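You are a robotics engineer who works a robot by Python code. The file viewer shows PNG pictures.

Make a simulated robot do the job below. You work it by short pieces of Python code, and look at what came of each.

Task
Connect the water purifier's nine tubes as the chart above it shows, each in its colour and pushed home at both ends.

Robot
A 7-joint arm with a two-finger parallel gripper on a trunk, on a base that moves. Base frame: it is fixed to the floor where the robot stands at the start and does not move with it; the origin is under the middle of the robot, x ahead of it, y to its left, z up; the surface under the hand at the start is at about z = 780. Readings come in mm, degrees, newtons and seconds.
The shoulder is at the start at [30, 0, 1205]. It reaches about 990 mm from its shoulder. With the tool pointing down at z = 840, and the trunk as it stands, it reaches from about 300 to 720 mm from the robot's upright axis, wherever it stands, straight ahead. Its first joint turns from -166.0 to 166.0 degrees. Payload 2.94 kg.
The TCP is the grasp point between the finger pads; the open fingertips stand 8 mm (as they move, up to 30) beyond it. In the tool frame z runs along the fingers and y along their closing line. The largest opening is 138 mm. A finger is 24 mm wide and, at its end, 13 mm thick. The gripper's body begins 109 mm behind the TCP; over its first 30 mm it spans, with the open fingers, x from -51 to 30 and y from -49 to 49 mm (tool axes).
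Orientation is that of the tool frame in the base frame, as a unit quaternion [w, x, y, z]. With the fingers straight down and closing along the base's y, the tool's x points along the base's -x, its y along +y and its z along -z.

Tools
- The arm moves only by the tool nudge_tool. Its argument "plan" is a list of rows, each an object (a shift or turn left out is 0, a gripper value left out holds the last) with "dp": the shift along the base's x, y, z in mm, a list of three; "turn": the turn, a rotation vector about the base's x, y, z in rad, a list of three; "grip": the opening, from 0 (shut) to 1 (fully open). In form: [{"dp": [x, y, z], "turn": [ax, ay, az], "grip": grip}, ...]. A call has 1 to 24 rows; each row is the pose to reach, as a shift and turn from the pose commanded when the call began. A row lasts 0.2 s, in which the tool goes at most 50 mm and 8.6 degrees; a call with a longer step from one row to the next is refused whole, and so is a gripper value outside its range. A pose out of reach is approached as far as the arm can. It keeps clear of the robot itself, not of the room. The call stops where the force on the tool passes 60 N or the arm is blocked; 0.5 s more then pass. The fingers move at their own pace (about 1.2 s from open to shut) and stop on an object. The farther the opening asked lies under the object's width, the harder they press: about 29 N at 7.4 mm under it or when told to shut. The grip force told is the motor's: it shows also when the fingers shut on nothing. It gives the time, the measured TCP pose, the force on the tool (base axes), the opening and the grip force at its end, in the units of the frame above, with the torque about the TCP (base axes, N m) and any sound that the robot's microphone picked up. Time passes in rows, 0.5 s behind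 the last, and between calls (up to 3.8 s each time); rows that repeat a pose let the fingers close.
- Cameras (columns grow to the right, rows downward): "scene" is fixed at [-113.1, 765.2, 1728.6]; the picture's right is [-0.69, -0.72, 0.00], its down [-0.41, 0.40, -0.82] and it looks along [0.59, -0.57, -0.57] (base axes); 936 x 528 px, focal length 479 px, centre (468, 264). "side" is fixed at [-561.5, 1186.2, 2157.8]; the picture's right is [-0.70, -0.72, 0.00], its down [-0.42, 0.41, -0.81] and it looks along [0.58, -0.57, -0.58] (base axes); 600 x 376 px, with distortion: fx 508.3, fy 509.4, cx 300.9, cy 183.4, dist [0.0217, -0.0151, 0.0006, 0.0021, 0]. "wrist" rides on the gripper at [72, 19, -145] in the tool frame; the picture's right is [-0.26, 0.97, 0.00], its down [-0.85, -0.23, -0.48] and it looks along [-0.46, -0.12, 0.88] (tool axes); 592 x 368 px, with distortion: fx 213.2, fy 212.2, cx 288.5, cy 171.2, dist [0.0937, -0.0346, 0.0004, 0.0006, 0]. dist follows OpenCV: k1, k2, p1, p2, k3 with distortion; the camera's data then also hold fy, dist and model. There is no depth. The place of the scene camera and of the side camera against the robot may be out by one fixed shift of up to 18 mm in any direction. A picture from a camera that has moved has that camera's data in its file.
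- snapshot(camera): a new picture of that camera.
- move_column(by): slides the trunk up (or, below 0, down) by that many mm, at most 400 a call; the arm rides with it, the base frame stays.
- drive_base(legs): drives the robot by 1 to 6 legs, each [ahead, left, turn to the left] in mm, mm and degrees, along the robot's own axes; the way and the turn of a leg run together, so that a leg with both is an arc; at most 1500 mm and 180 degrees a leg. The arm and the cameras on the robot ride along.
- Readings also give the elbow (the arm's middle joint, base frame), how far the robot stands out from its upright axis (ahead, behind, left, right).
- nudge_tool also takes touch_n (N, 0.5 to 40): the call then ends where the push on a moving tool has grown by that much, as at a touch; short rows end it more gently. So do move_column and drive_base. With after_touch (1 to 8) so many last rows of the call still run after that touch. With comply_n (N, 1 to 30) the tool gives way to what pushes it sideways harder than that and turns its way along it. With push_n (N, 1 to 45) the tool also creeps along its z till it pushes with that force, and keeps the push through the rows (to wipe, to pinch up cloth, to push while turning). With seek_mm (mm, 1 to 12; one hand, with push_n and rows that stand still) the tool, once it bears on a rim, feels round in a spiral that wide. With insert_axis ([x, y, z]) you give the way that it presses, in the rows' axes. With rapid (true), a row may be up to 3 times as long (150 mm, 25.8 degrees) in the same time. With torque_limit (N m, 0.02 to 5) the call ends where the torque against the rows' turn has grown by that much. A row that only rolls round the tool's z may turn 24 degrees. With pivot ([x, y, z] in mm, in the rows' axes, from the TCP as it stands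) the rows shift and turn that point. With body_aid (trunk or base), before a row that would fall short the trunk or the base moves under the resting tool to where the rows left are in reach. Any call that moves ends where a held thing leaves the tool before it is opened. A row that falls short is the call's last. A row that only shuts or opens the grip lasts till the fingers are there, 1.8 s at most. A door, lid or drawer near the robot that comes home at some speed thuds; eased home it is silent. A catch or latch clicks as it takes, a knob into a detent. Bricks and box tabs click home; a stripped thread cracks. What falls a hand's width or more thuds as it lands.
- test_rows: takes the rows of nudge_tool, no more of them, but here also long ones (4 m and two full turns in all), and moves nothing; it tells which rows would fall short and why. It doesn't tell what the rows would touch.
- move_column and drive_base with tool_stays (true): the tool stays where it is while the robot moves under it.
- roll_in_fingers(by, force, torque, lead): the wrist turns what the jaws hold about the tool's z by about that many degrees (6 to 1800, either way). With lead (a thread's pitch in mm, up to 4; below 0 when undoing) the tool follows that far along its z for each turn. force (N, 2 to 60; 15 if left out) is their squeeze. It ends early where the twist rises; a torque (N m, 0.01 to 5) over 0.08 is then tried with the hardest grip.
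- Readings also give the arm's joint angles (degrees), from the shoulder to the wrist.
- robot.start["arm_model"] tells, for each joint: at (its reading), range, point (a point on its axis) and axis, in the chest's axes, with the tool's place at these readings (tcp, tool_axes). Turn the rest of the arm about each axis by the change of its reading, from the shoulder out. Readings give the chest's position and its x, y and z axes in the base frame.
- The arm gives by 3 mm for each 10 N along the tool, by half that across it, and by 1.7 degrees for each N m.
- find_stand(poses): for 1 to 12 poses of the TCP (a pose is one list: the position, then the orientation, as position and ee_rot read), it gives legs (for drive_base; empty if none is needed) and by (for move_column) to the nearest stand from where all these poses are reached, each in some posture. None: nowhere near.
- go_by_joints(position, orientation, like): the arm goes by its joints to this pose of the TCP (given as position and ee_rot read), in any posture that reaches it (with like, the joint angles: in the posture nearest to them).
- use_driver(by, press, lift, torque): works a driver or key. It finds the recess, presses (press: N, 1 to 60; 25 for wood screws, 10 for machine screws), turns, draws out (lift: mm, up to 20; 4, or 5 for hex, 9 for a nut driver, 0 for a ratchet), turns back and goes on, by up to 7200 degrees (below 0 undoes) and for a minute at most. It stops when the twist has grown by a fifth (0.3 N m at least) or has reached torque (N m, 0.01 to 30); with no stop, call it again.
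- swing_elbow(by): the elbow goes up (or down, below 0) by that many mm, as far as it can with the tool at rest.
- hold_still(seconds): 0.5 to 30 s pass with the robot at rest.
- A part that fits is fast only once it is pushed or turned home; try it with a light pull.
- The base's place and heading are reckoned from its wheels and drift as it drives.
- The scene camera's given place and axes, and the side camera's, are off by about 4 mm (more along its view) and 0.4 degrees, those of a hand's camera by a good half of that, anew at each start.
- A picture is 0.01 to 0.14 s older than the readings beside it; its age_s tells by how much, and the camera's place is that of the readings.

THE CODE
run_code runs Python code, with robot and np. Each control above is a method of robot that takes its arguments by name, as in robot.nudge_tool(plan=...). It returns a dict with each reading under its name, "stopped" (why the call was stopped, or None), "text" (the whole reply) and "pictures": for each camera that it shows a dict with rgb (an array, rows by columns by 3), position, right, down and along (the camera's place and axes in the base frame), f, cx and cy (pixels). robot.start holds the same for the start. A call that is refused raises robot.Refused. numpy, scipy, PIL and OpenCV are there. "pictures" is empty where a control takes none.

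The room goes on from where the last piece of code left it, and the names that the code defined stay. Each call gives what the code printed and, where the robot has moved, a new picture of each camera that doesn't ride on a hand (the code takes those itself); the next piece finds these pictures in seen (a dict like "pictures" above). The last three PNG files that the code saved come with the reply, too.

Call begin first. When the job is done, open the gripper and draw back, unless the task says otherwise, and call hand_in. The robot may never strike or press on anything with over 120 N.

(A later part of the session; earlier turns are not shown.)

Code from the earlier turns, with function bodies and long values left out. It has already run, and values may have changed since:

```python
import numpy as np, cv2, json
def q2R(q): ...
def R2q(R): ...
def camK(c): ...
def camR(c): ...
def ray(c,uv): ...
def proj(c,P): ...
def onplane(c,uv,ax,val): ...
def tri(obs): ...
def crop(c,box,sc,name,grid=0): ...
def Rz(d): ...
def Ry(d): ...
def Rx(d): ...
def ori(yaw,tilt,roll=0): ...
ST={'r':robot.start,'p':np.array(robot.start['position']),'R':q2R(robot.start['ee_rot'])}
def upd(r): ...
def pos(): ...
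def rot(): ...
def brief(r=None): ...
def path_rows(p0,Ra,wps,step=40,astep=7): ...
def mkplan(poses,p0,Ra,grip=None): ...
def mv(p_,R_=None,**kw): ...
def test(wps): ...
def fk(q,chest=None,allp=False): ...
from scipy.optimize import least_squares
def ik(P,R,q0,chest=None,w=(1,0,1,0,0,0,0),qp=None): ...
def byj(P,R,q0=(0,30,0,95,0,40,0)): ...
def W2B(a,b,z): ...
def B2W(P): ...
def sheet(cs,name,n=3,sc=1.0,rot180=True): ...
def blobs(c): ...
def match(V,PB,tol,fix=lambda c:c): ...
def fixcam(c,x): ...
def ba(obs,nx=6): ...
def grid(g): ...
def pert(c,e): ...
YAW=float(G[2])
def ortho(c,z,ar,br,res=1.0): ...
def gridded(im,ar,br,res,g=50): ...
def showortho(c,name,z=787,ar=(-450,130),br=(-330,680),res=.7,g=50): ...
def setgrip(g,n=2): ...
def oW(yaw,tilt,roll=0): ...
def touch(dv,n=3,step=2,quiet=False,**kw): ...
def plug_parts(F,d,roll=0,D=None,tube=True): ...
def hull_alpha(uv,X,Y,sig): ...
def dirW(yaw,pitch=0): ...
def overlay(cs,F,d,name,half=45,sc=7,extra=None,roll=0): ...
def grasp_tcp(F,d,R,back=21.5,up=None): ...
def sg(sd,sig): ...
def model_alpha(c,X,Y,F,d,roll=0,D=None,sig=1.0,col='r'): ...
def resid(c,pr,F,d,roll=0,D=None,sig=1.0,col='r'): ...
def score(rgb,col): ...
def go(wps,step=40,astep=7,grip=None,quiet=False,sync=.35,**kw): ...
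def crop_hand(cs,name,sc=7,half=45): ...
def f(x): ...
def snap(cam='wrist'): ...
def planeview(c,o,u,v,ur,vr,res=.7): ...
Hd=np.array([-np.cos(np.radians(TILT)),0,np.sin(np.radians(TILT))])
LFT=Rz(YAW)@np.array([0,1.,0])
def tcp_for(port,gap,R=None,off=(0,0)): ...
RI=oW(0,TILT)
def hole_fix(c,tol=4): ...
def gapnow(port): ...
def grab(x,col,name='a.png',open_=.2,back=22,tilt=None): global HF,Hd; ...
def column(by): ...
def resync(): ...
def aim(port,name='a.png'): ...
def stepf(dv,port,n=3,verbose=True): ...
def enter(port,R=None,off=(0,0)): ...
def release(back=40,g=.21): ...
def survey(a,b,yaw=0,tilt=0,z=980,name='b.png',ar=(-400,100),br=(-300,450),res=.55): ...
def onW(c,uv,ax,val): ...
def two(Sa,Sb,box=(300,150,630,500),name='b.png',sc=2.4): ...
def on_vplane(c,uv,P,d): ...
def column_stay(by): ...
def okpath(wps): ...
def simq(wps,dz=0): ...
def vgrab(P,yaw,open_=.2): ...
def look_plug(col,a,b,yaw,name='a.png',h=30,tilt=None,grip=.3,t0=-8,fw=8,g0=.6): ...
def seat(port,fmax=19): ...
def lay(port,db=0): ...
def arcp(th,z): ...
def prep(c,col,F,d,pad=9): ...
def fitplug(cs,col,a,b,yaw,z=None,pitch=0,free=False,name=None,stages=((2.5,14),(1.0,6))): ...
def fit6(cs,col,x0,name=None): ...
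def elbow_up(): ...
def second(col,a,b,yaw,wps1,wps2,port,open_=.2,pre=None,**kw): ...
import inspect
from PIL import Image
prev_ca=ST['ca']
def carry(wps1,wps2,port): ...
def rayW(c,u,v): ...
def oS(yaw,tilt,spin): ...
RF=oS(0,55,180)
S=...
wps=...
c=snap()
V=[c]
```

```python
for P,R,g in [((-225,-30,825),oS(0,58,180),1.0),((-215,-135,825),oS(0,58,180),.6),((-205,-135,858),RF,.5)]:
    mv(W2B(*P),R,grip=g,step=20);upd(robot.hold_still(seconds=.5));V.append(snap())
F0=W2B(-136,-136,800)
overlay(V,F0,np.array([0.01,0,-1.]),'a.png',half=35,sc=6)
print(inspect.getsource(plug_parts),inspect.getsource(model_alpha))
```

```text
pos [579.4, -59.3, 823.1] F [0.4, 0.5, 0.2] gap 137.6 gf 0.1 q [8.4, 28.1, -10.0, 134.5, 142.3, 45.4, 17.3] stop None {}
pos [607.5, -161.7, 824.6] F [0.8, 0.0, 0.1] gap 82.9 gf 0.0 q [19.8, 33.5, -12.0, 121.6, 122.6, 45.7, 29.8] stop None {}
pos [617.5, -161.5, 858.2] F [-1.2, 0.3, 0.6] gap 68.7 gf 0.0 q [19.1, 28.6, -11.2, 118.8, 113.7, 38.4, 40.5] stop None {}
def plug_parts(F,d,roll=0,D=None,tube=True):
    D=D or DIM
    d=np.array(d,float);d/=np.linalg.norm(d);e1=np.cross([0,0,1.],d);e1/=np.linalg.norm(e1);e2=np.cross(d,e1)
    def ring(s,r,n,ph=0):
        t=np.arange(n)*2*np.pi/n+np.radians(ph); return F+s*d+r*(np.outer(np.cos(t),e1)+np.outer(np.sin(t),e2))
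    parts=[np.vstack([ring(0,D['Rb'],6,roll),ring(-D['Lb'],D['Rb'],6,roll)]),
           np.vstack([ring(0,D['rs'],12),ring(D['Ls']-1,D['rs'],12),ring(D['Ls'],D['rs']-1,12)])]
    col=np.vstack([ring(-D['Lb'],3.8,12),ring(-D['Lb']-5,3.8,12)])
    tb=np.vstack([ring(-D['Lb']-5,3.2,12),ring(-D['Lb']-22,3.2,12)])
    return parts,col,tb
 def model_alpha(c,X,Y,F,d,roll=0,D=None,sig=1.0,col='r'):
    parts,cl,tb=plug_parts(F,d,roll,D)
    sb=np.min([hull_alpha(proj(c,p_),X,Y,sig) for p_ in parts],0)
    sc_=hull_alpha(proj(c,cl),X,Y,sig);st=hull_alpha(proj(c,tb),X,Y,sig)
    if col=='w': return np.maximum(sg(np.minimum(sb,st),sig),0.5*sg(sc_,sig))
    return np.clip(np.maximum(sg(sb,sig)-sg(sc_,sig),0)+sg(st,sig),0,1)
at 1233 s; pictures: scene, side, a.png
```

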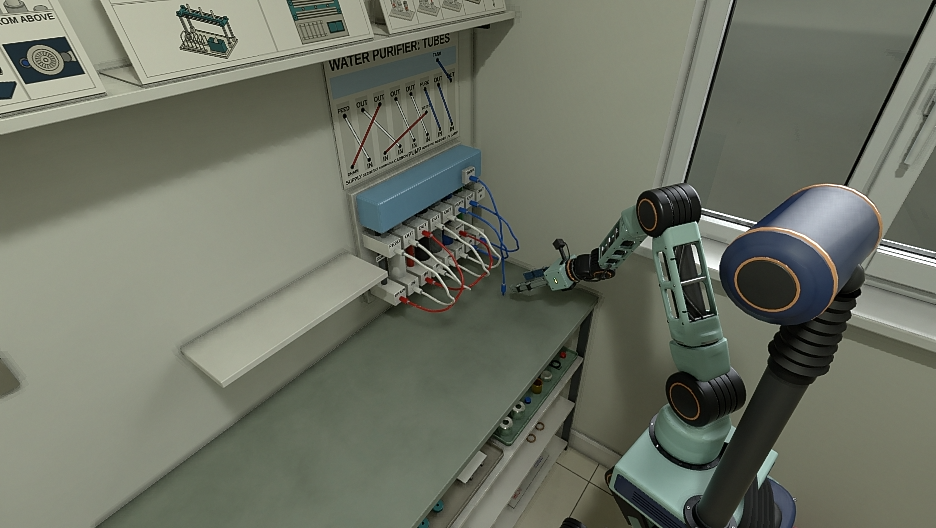

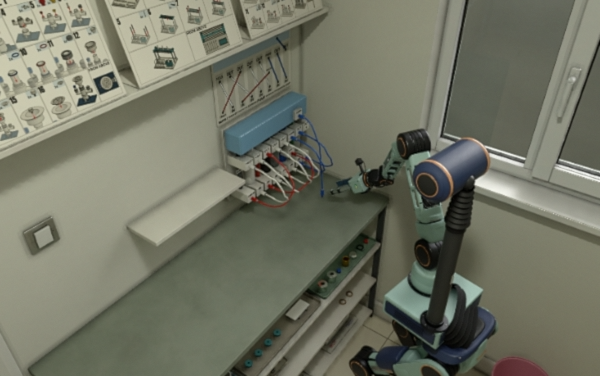

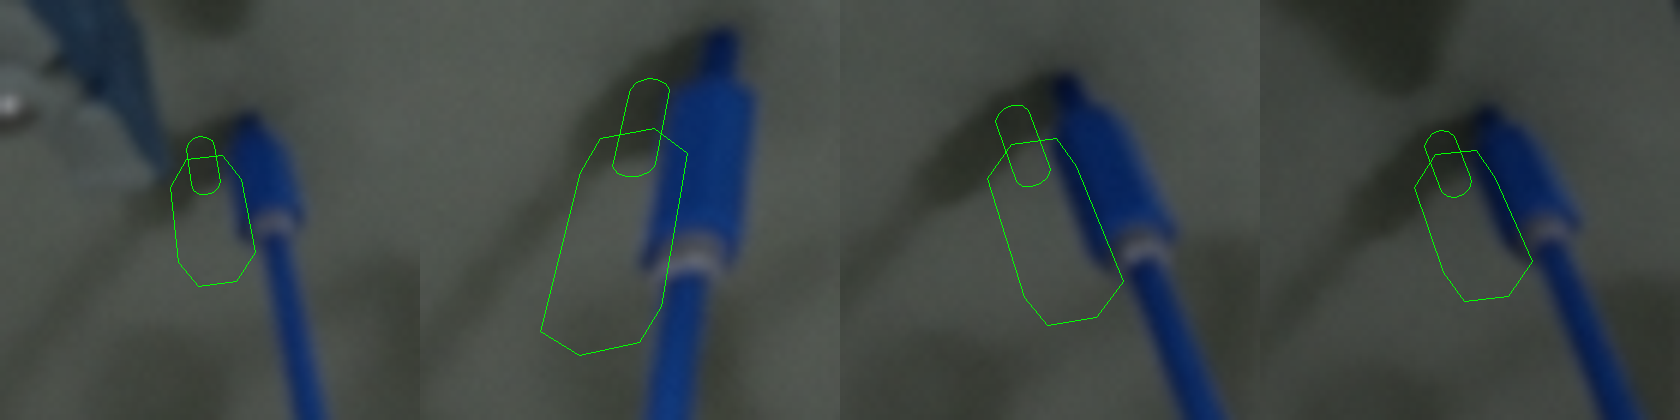

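```python
def dv(y): 
    v=Rz(YAW)@np.array([np.tan(np.radians(y[3])),np.tan(np.radians(y[4])),-1.]);return v/np.linalg.norm(v)
def fithang(cs,x,name=None,stages=((3,16),(1.5,9),(1.0,6))):
    x=np.array(x,float)
    for sig,pad in stages:
        prs=[prep(c,'b',W2B(*x[:3]),dv(x),pad) for c in cs]
        f=lambda y:np.concatenate([resid(c,pr,W2B(*y[:3]),dv(y),sig=sig,col='b') for c,pr in zip(cs,prs)])
        s=least_squares(lambda dx:f(x+dx-100),np.full(5,100.),diff_step=1e-3,loss='soft_l1',f_scale=.3);x=x+s.x-100
        print(x.round(1))
    if name: overlay(cs,W2B(*x[:3]),dv(x),name,half=35,sc=6)
    return x
xh=fithang(V,[-140,-126,797,1,.5],'a.png')
```

```text
[-135.6 -124.3  796.2    0.4    0.1]
[-135.5 -124.3  795.1    0.7    0.1]
[-135.5 -124.3  795.1    0.7    0.1]
at 1233 s; pictures: a.png
```

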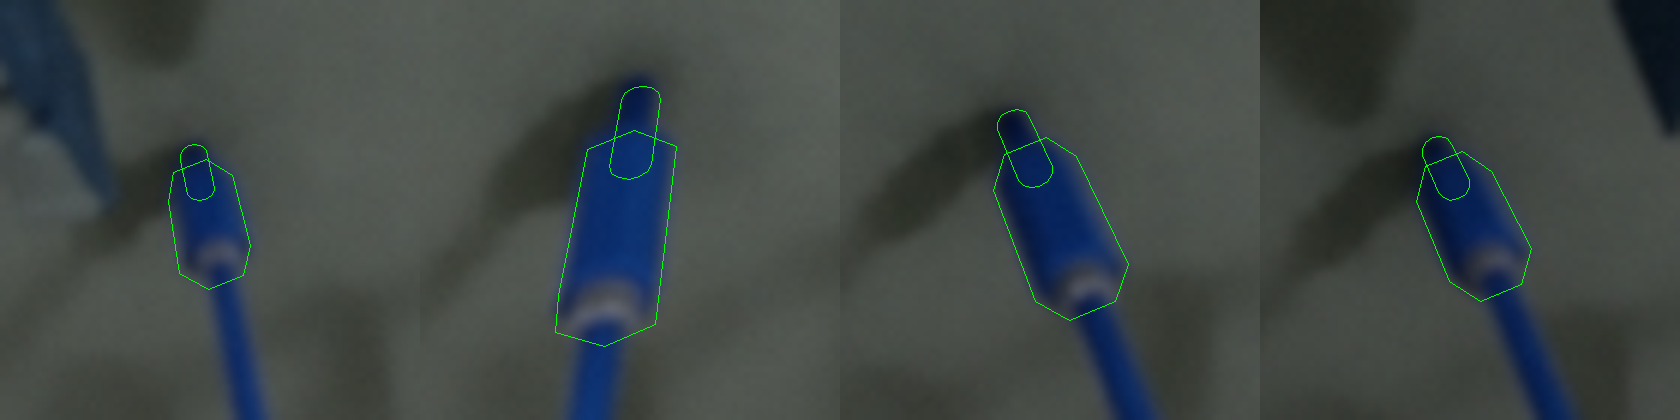

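```python
HF0=np.array([-10.,0,36.8])
Fh=W2B(*xh[:3]);Pg=Fh-RF@HF0
mv(Pg-28*RF[:,2],RF,grip=.26,step=10);upd(robot.hold_still(seconds=.5));c5=snap()
xh2=fithang(V[1:]+[c5],xh,stages=((1.0,6),))
Fh=W2B(*xh2[:3]);Pg=Fh-RF@HF0
mv(Pg,RF,step=4);upd(robot.hold_still(seconds=.5));c6=snap()
print('err',((pos()-Pg)@Rz(YAW)).round(1))
overlay([c5,c6],Fh,dv(xh2),'a.png')
crop_hand([ST['c5'],c6],'b.png',7,45)
S=snap('scene');Image.fromarray(S['rgb']).crop((460,220,600,320)).resize((1120,800),Image.LANCZOS).save('c.png')
```

```text
pos [636.8, -148.4, 839.7] F [0.9, 0.7, 0.3] gap 35.9 gf 0.0 q [17.0, 32.0, -10.3, 117.1, 119.0, 37.6, 37.2] stop None {}
[-135.5 -124.4  794.9    0.7    0.1]
pos [659.3, -142.4, 825.0] F [-0.4, 0.6, -0.4] gap 35.9 gf 0.0 q [16.0, 35.9, -9.7, 113.2, 121.0, 36.9, 36.9] stop None {}
err [ 0.1 -0.1  1.3]
at 1237 s; pictures: scene, side, a.png, b.png, c.png
```

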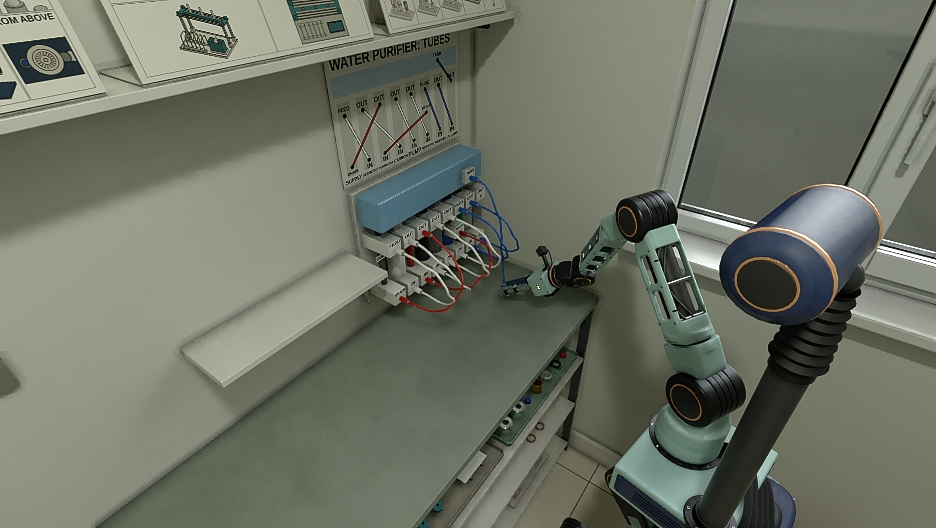

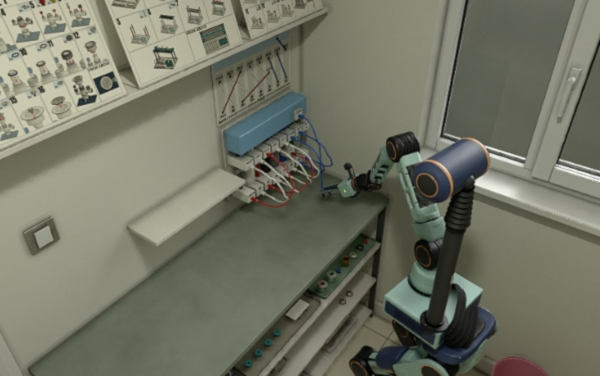

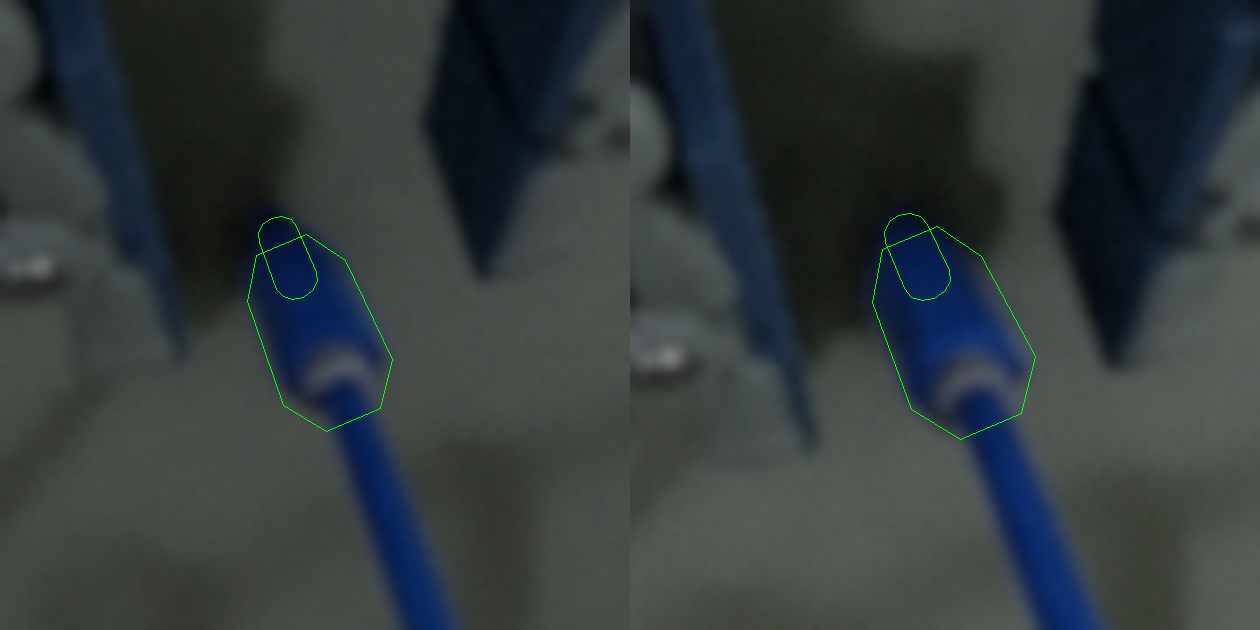

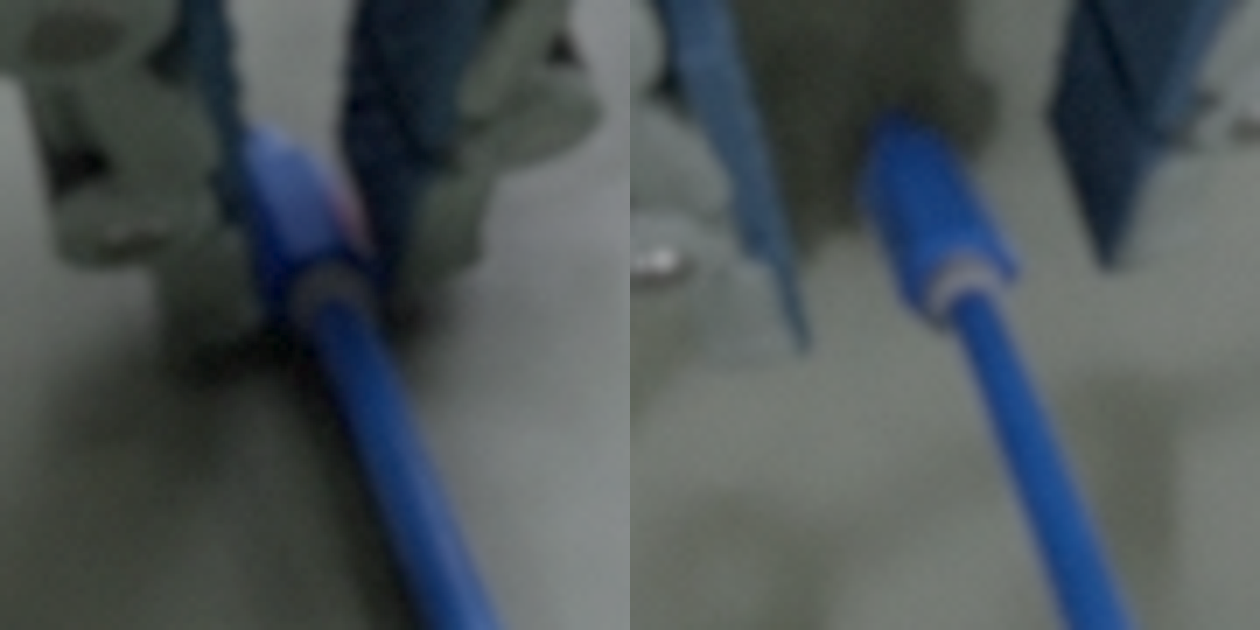

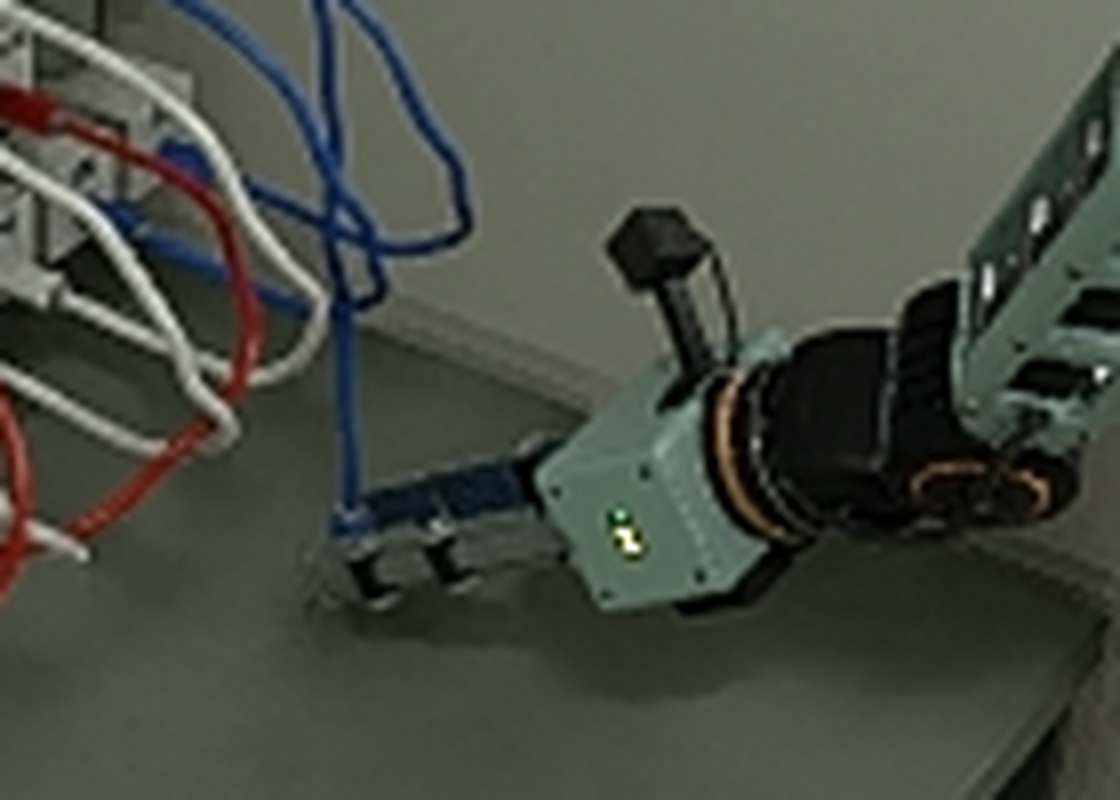

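```python
mv(ST['p']+[0,0,-.6],sync=0,quiet=True)
setgrip(.17,2);setgrip(.125,2);setgrip(0,3);brief()
c7=snap()
HF=rot().T@(Fh-pos());print('HF',HF.round(2),'Hd',(rot().T@dv(xh2)).round(3),Hd.round(3));HF[1]=0
go([(W2B(-165,-124.4,836),RF),(W2B(-235,-120,860),RF)],step=6)
c8=snap()
crop_hand([ST['c5'],c7,c8],'b.png',6,45)
S=snap('scene');Image.fromarray(S['rgb']).crop((440,160,620,330)).resize((1080,1020),Image.LANCZOS).save('c.png')
```

```text
pos [659.2, -142.4, 823.7] F [0.1, -0.7, 0.5] gap 15.0 gf 29.0 q [16.2, 35.9, -9.5, 113.0, 120.3, 36.7, 37.8] stop None {}
HF [-9.52  0.09 36.5 ] Hd [-0.81  0.    0.59] [-0.82  0.    0.57]
pos [585.4, -149.1, 859.9] F [-0.4, 0.5, 0.0] gap 15.0 gf 28.5 q [19.3, 25.0, -11.7, 125.2, 115.4, 39.6, 37.2] stop None {}
at 1243 s; pictures: scene, side, b.png, c.png
```

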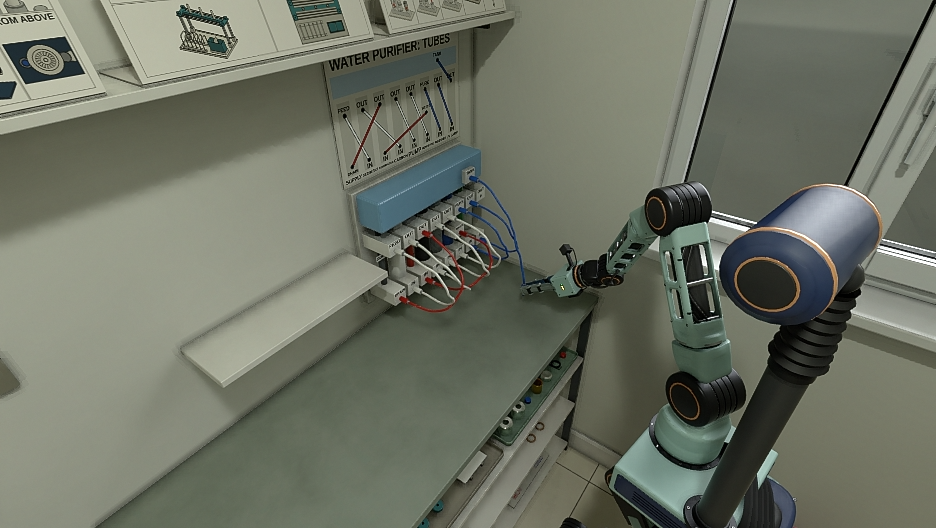

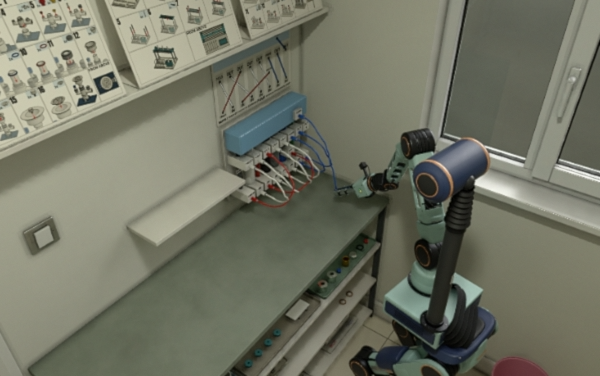

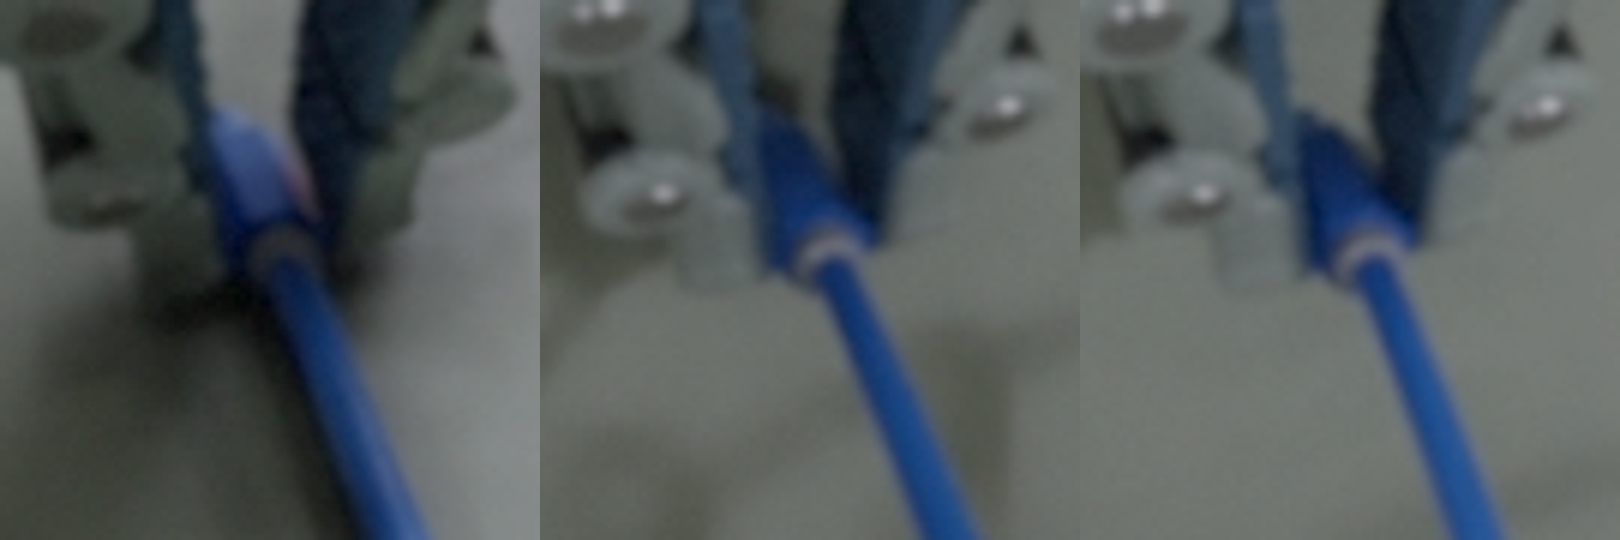

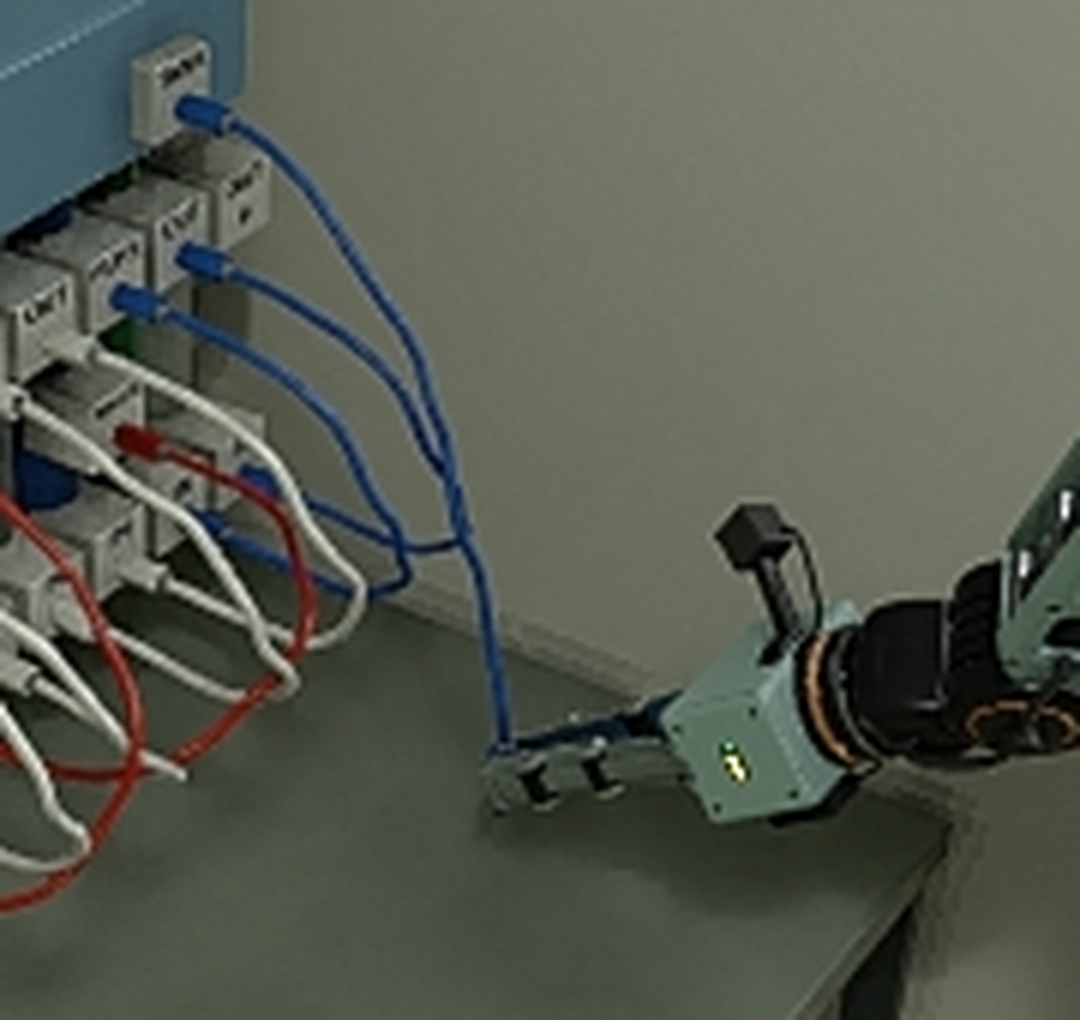

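```python
mv(W2B(-242,-115,885),RF,step=10,quiet=True)
column(95)
wps=[(W2B(-245,-115,1010),oS(0,50,135)),(W2B(-240,-120,1040),oS(0,45,90))]
print(simq(wps));assert okpath(wps);go(wps,step=10,astep=5)
S1=snap('scene')
wps=[(W2B(-230,-130,1070),oS(0,40,45)),(W2B(-205,-155,1095),RI)]
print(simq(wps));assert okpath(wps);go(wps,step=10,astep=5)
S2=snap('scene');two(S1,S2,box=(440,130,620,310),name='c.png',sc=4)
print(B2W(ST['r']['elbow']))
```

```text
pos [575.4, -147.5, 978.8] F [-0.9, 0.0, -0.7] gap 15.0 gf 28.8 q [18.7, 20.5, -12.7, 126.4, 110.8, 38.4, 41.9] stop None {}
sim min j2 12 end [ 27.  12.  -0. 116.  65.  28.  -1.]
12.445158087271437
pos [579.9, -152.4, 1040.6] F [-0.6, -0.8, -0.3] gap 15.0 gf 29.3 q [13.0, 13.1, -16.1, 116.2, 69.6, 31.4, -3.6] stop None {}
sim min j2 13 end [ 25.  18.   0.  93.  29.  43. -53.]
12.529514171343747
pos [620.1, -181.3, 1095.0] F [-0.1, 0.2, 0.1] gap 15.0 gf 28.9 q [15.4, 18.7, -12.8, 92.9, 35.6, 44.9, -57.0] stop None {}
[-625.63   55.82 1412.4 ]
at 1255 s; pictures: scene, side, c.png
```

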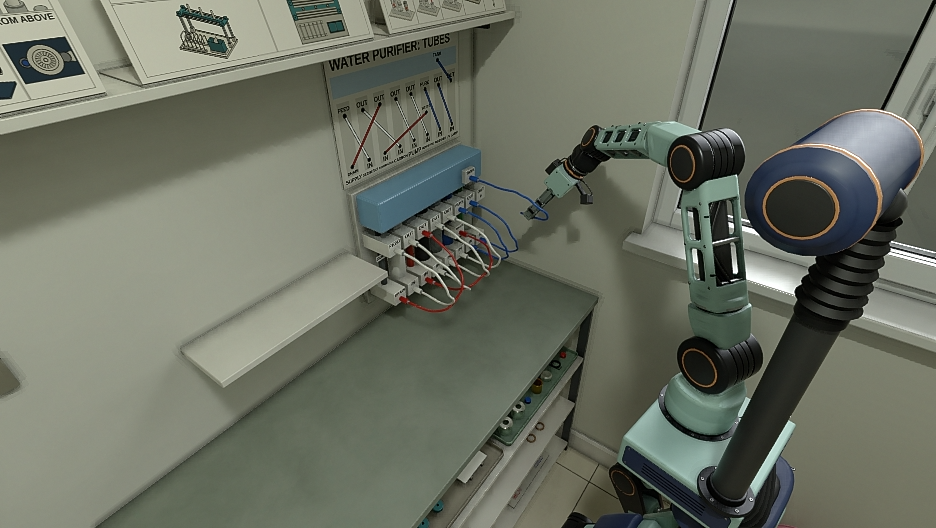

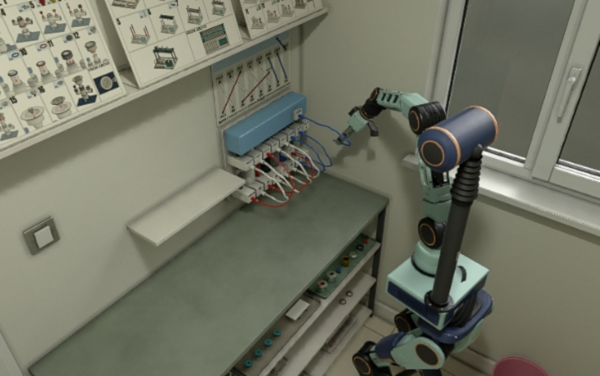

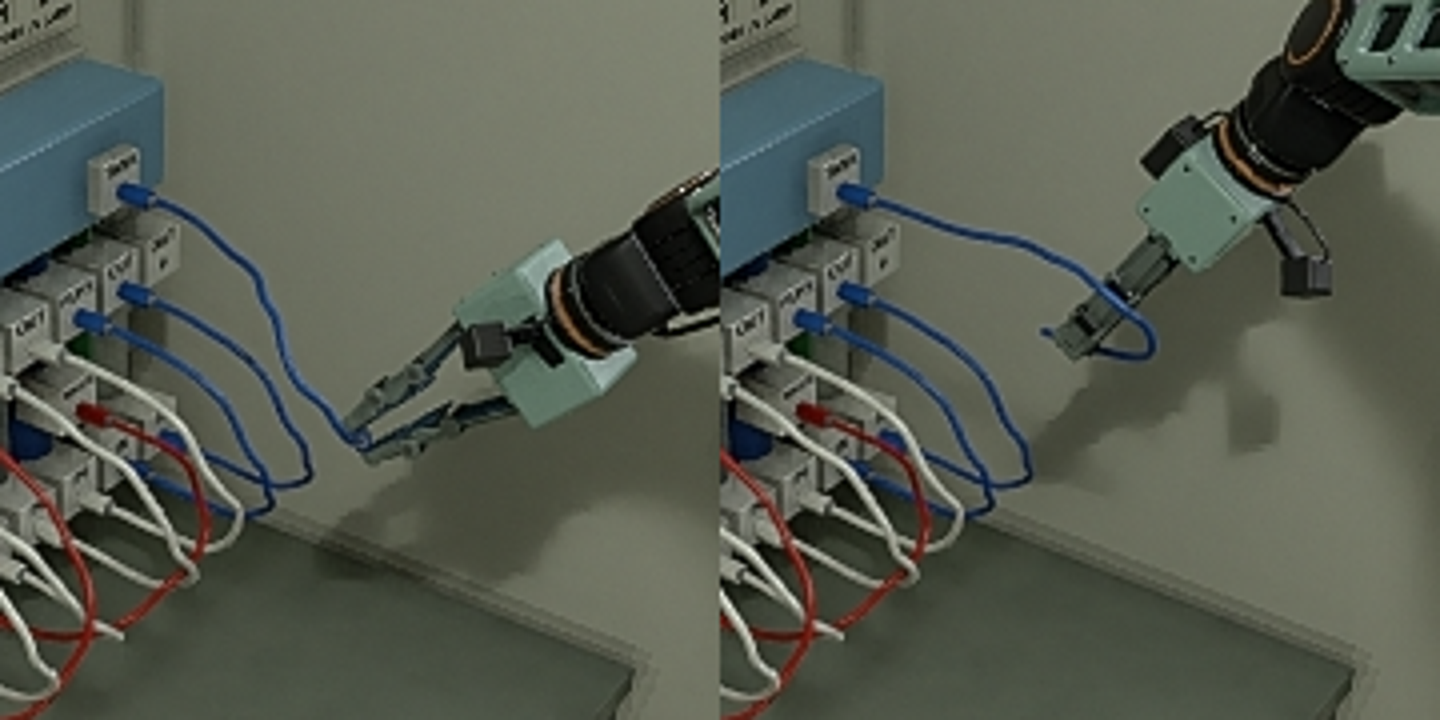

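```python
column_stay(45)
wps=[(W2B(-150,-186,1095),RI),(tcp_for('T8',60),RI),(tcp_for('T8',45),RI)]
print(simq(wps));assert okpath(wps+[(tcp_for('T8',-8),RI)]);go(wps,step=8)
aim('T8')
crop_hand([prev_ca,ST['ca']],'b.png',6,50)
S=snap('scene');Image.fromarray(S['rgb']).crop((450,140,570,260)).resize((960,960),Image.LANCZOS).save('c.png')
print(B2W(ST['r']['elbow']))
```

```text
pos [620.4, -181.7, 1094.9] F [-0.9, 0.8, -0.9] gap 15.0 gf 28.4 q [15.9, 21.0, -12.1, 97.2, 40.3, 39.6, -62.8] stop None {}
sim min j2 25 end [ 21.  42.   0.  64.  24.  46. -44.]
25.380436008906788
pos [754.8, -187.9, 1088.8] F [-0.2, 0.1, 0.0] gap 15.0 gf 28.6 q [13.4, 42.0, -13.3, 64.3, 36.1, 48.1, -49.5] stop None {}
holes 0 true-cmd in W [-0.02  1.34  0.68]
[-516.2    13.95 1371.9 ]
at 1263 s; pictures: scene, side, a.png, b.png, c.png
```

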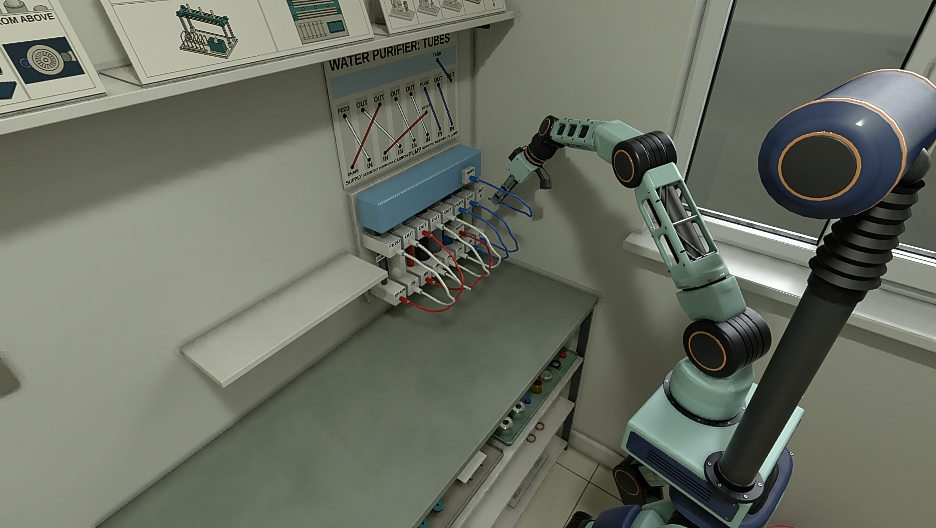

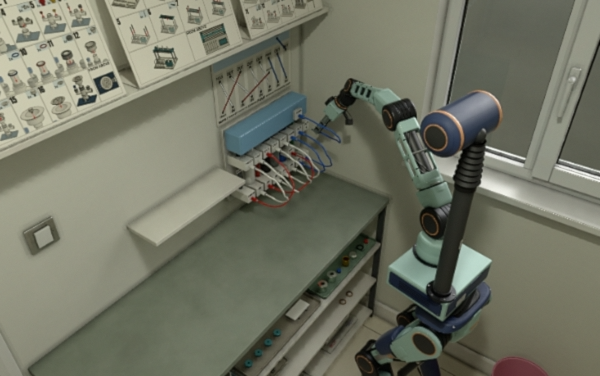

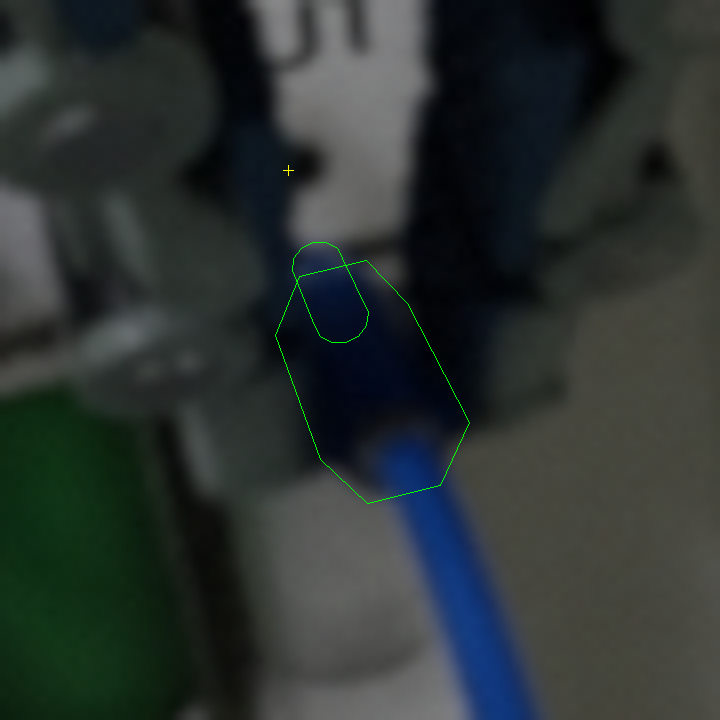

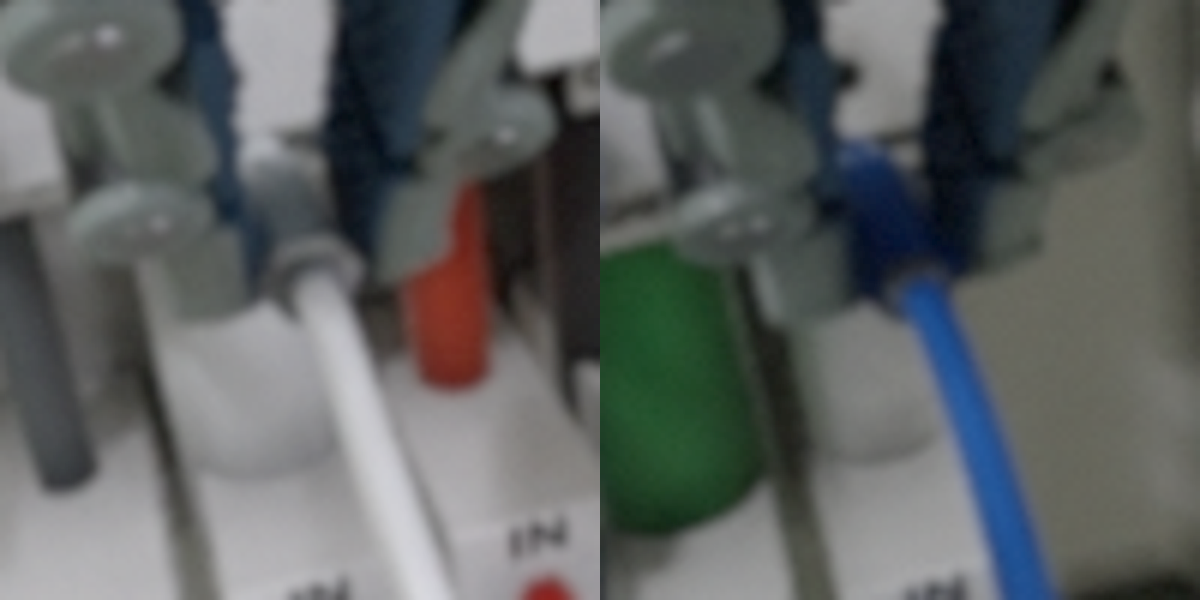

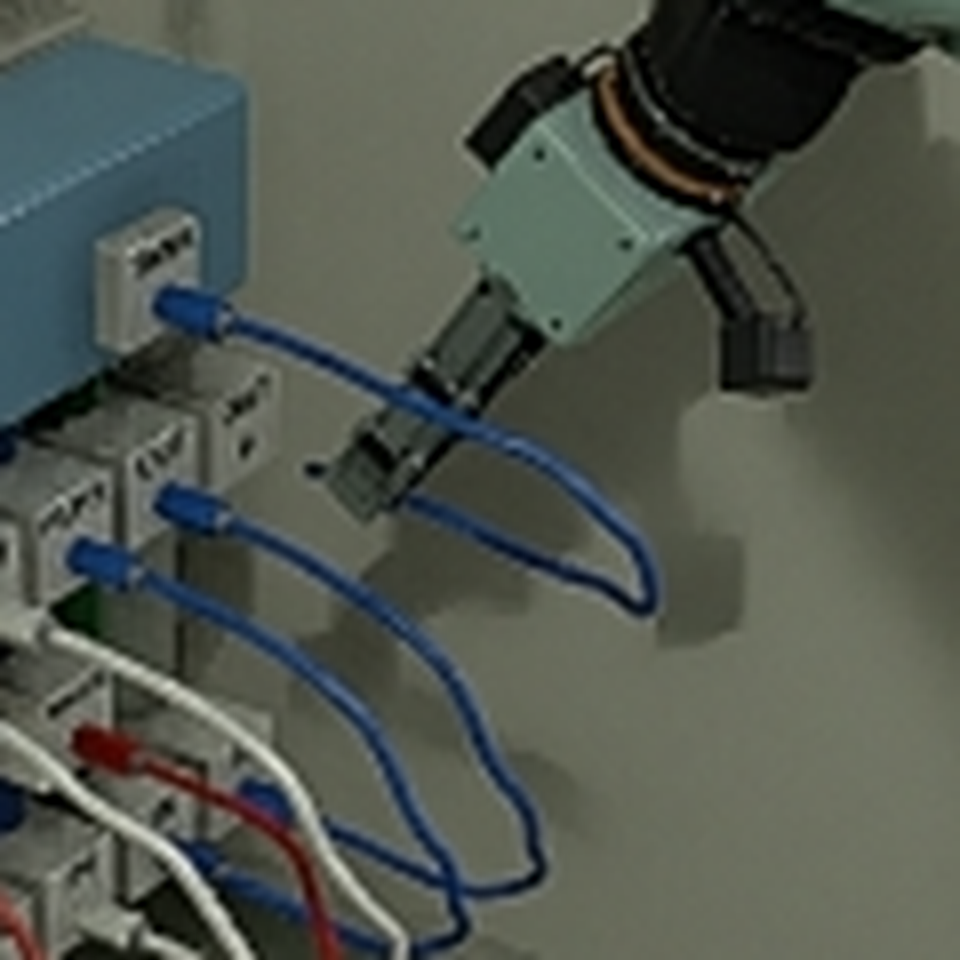

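```python
if enter('T8',off=(-1.7,0.1)):
    ok=seat('T8'); print('seat',ok)
    if ok:
        release()
        crop_hand([ST['cr']],'a.png',6,70)
        S=snap('scene');Image.fromarray(S['rgb']).crop((450,130,570,250)).resize((960,960),Image.LANCZOS).save('c.png')
```

```text
first touch [-9.05 -1.73 -0.49] [-0.81 -0.57 -1.2 ] True
push -9.0/4 -4.8/3 -5.1/6 -3.3/9 -3.8/11 -0.4/11 1.7/10* 1.6/12 1.7/18 1.7/20 side [ 2.1 -0.4] gap 15.0
pull 6.3 N [ 1.7 -2.1 -0.6] [ 1.1 -2.4 -0.8] heard ['snap'] holds True
seat True
pos [778.7, -188.5, 1120.0] F [0.1, -0.3, -0.6] gap 28.1 gf 0.1 q [13.5, 46.0, -14.2, 51.8, 33.4, 55.5, -43.4] stop None {}
at 1280 s; pictures: scene, side, a.png, c.png
```

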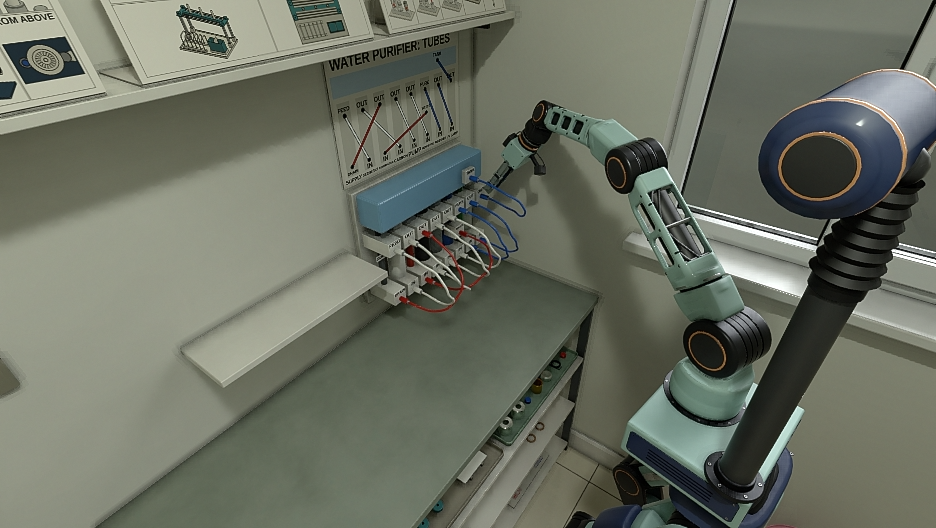

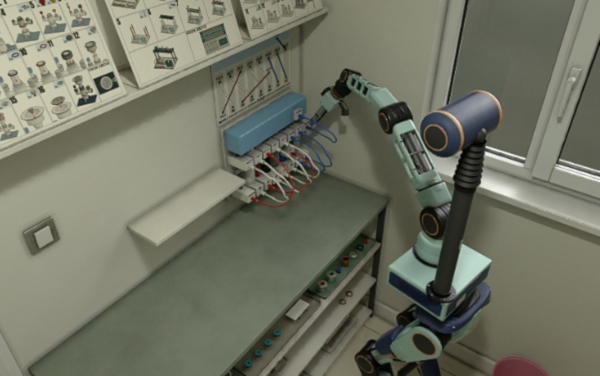

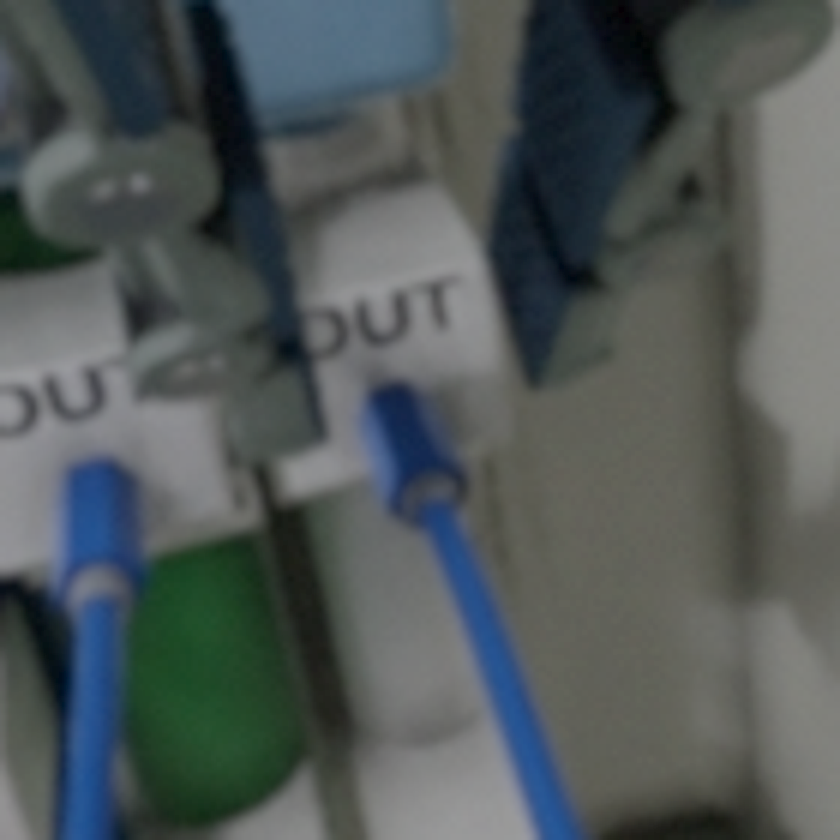

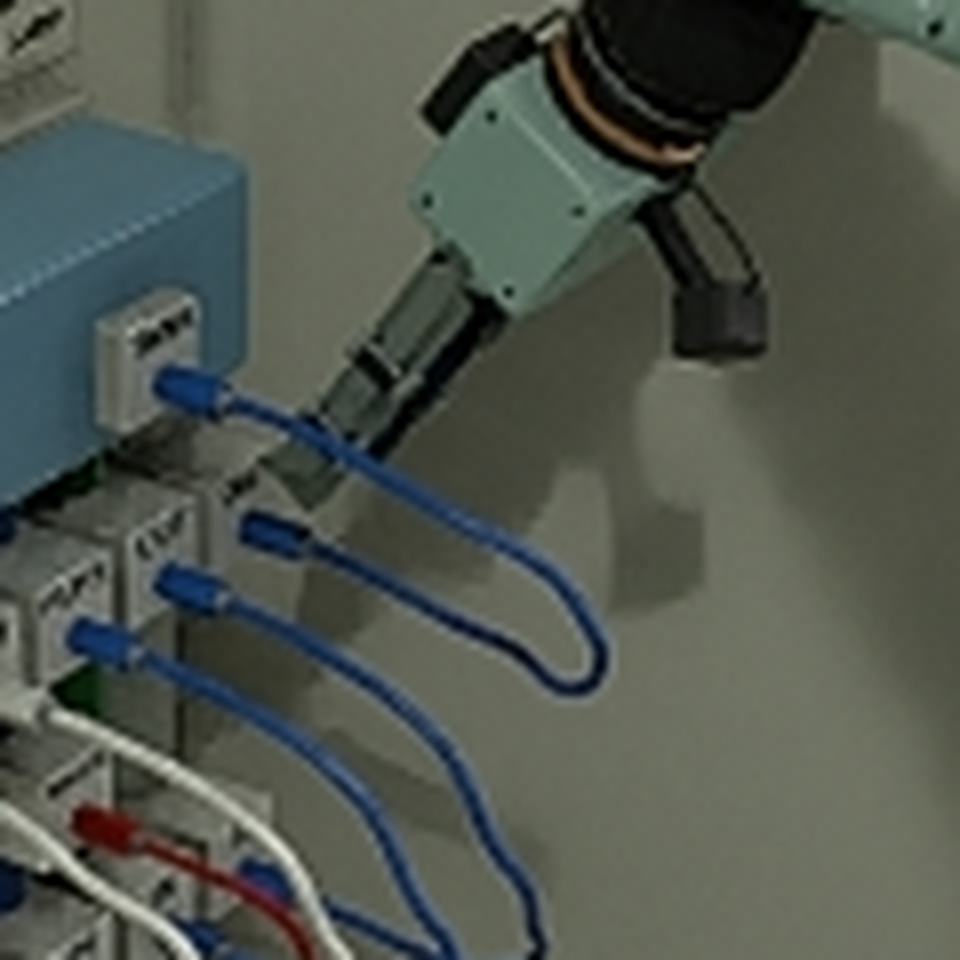

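```python
mv(ST['p']-ST['R'][:,2]*105,step=15)
mv(W2B(-200,-60,1215),RI,step=25)
mv(W2B(-215,0,1090),oW(0,42),grip=1.0,step=25)
cA=snap()
def front(c,a0,br,zr,res=.5):
    bs=np.arange(br[1],br[0],-res);zs=np.arange(zr[1],zr[0],-res);Bm,Zm=np.meshgrid(bs,zs)
    P=W2B(a0,0,0)+Bm.reshape(-1,1)*LFT+Zm.reshape(-1,1)*np.array([0,0,1.])
    uv=proj(c,P).reshape(*Bm.shape,2).astype(np.float32)
    im=cv2.remap(c['rgb'],uv[...,0],uv[...,1],cv2.INTER_CUBIC)
    return np.clip(255*(im/255.)**.8,0,255).astype(np.uint8)
Image.fromarray(cA['rgb'][::-1,::-1]).resize((1480,920),Image.LANCZOS).save('a.png')
S=snap('scene')
Image.fromarray(front(S,110,(-260,260),(1170,1560),.45)).save('b.png')
```

```text
pos [719.2, -199.4, 1207.5] F [0.1, 0.1, -0.1] gap 28.1 gf 0.0 q [15.0, 34.7, -14.8, 57.3, 31.5, 61.9, -43.7] stop None {}
pos [607.3, -85.0, 1213.3] F [0.0, -0.7, -0.6] gap 28.1 gf 0.1 q [2.7, 9.2, -14.1, 92.9, 23.1, 48.3, -37.4] stop None {}
pos [584.1, -29.6, 1088.5] F [-0.7, 0.6, 0.0] gap 137.5 gf 0.1 q [4.7, 7.6, -4.9, 119.9, 48.6, 18.2, -62.1] stop None {}
at 1286 s; pictures: scene, side, a.png, b.png
```

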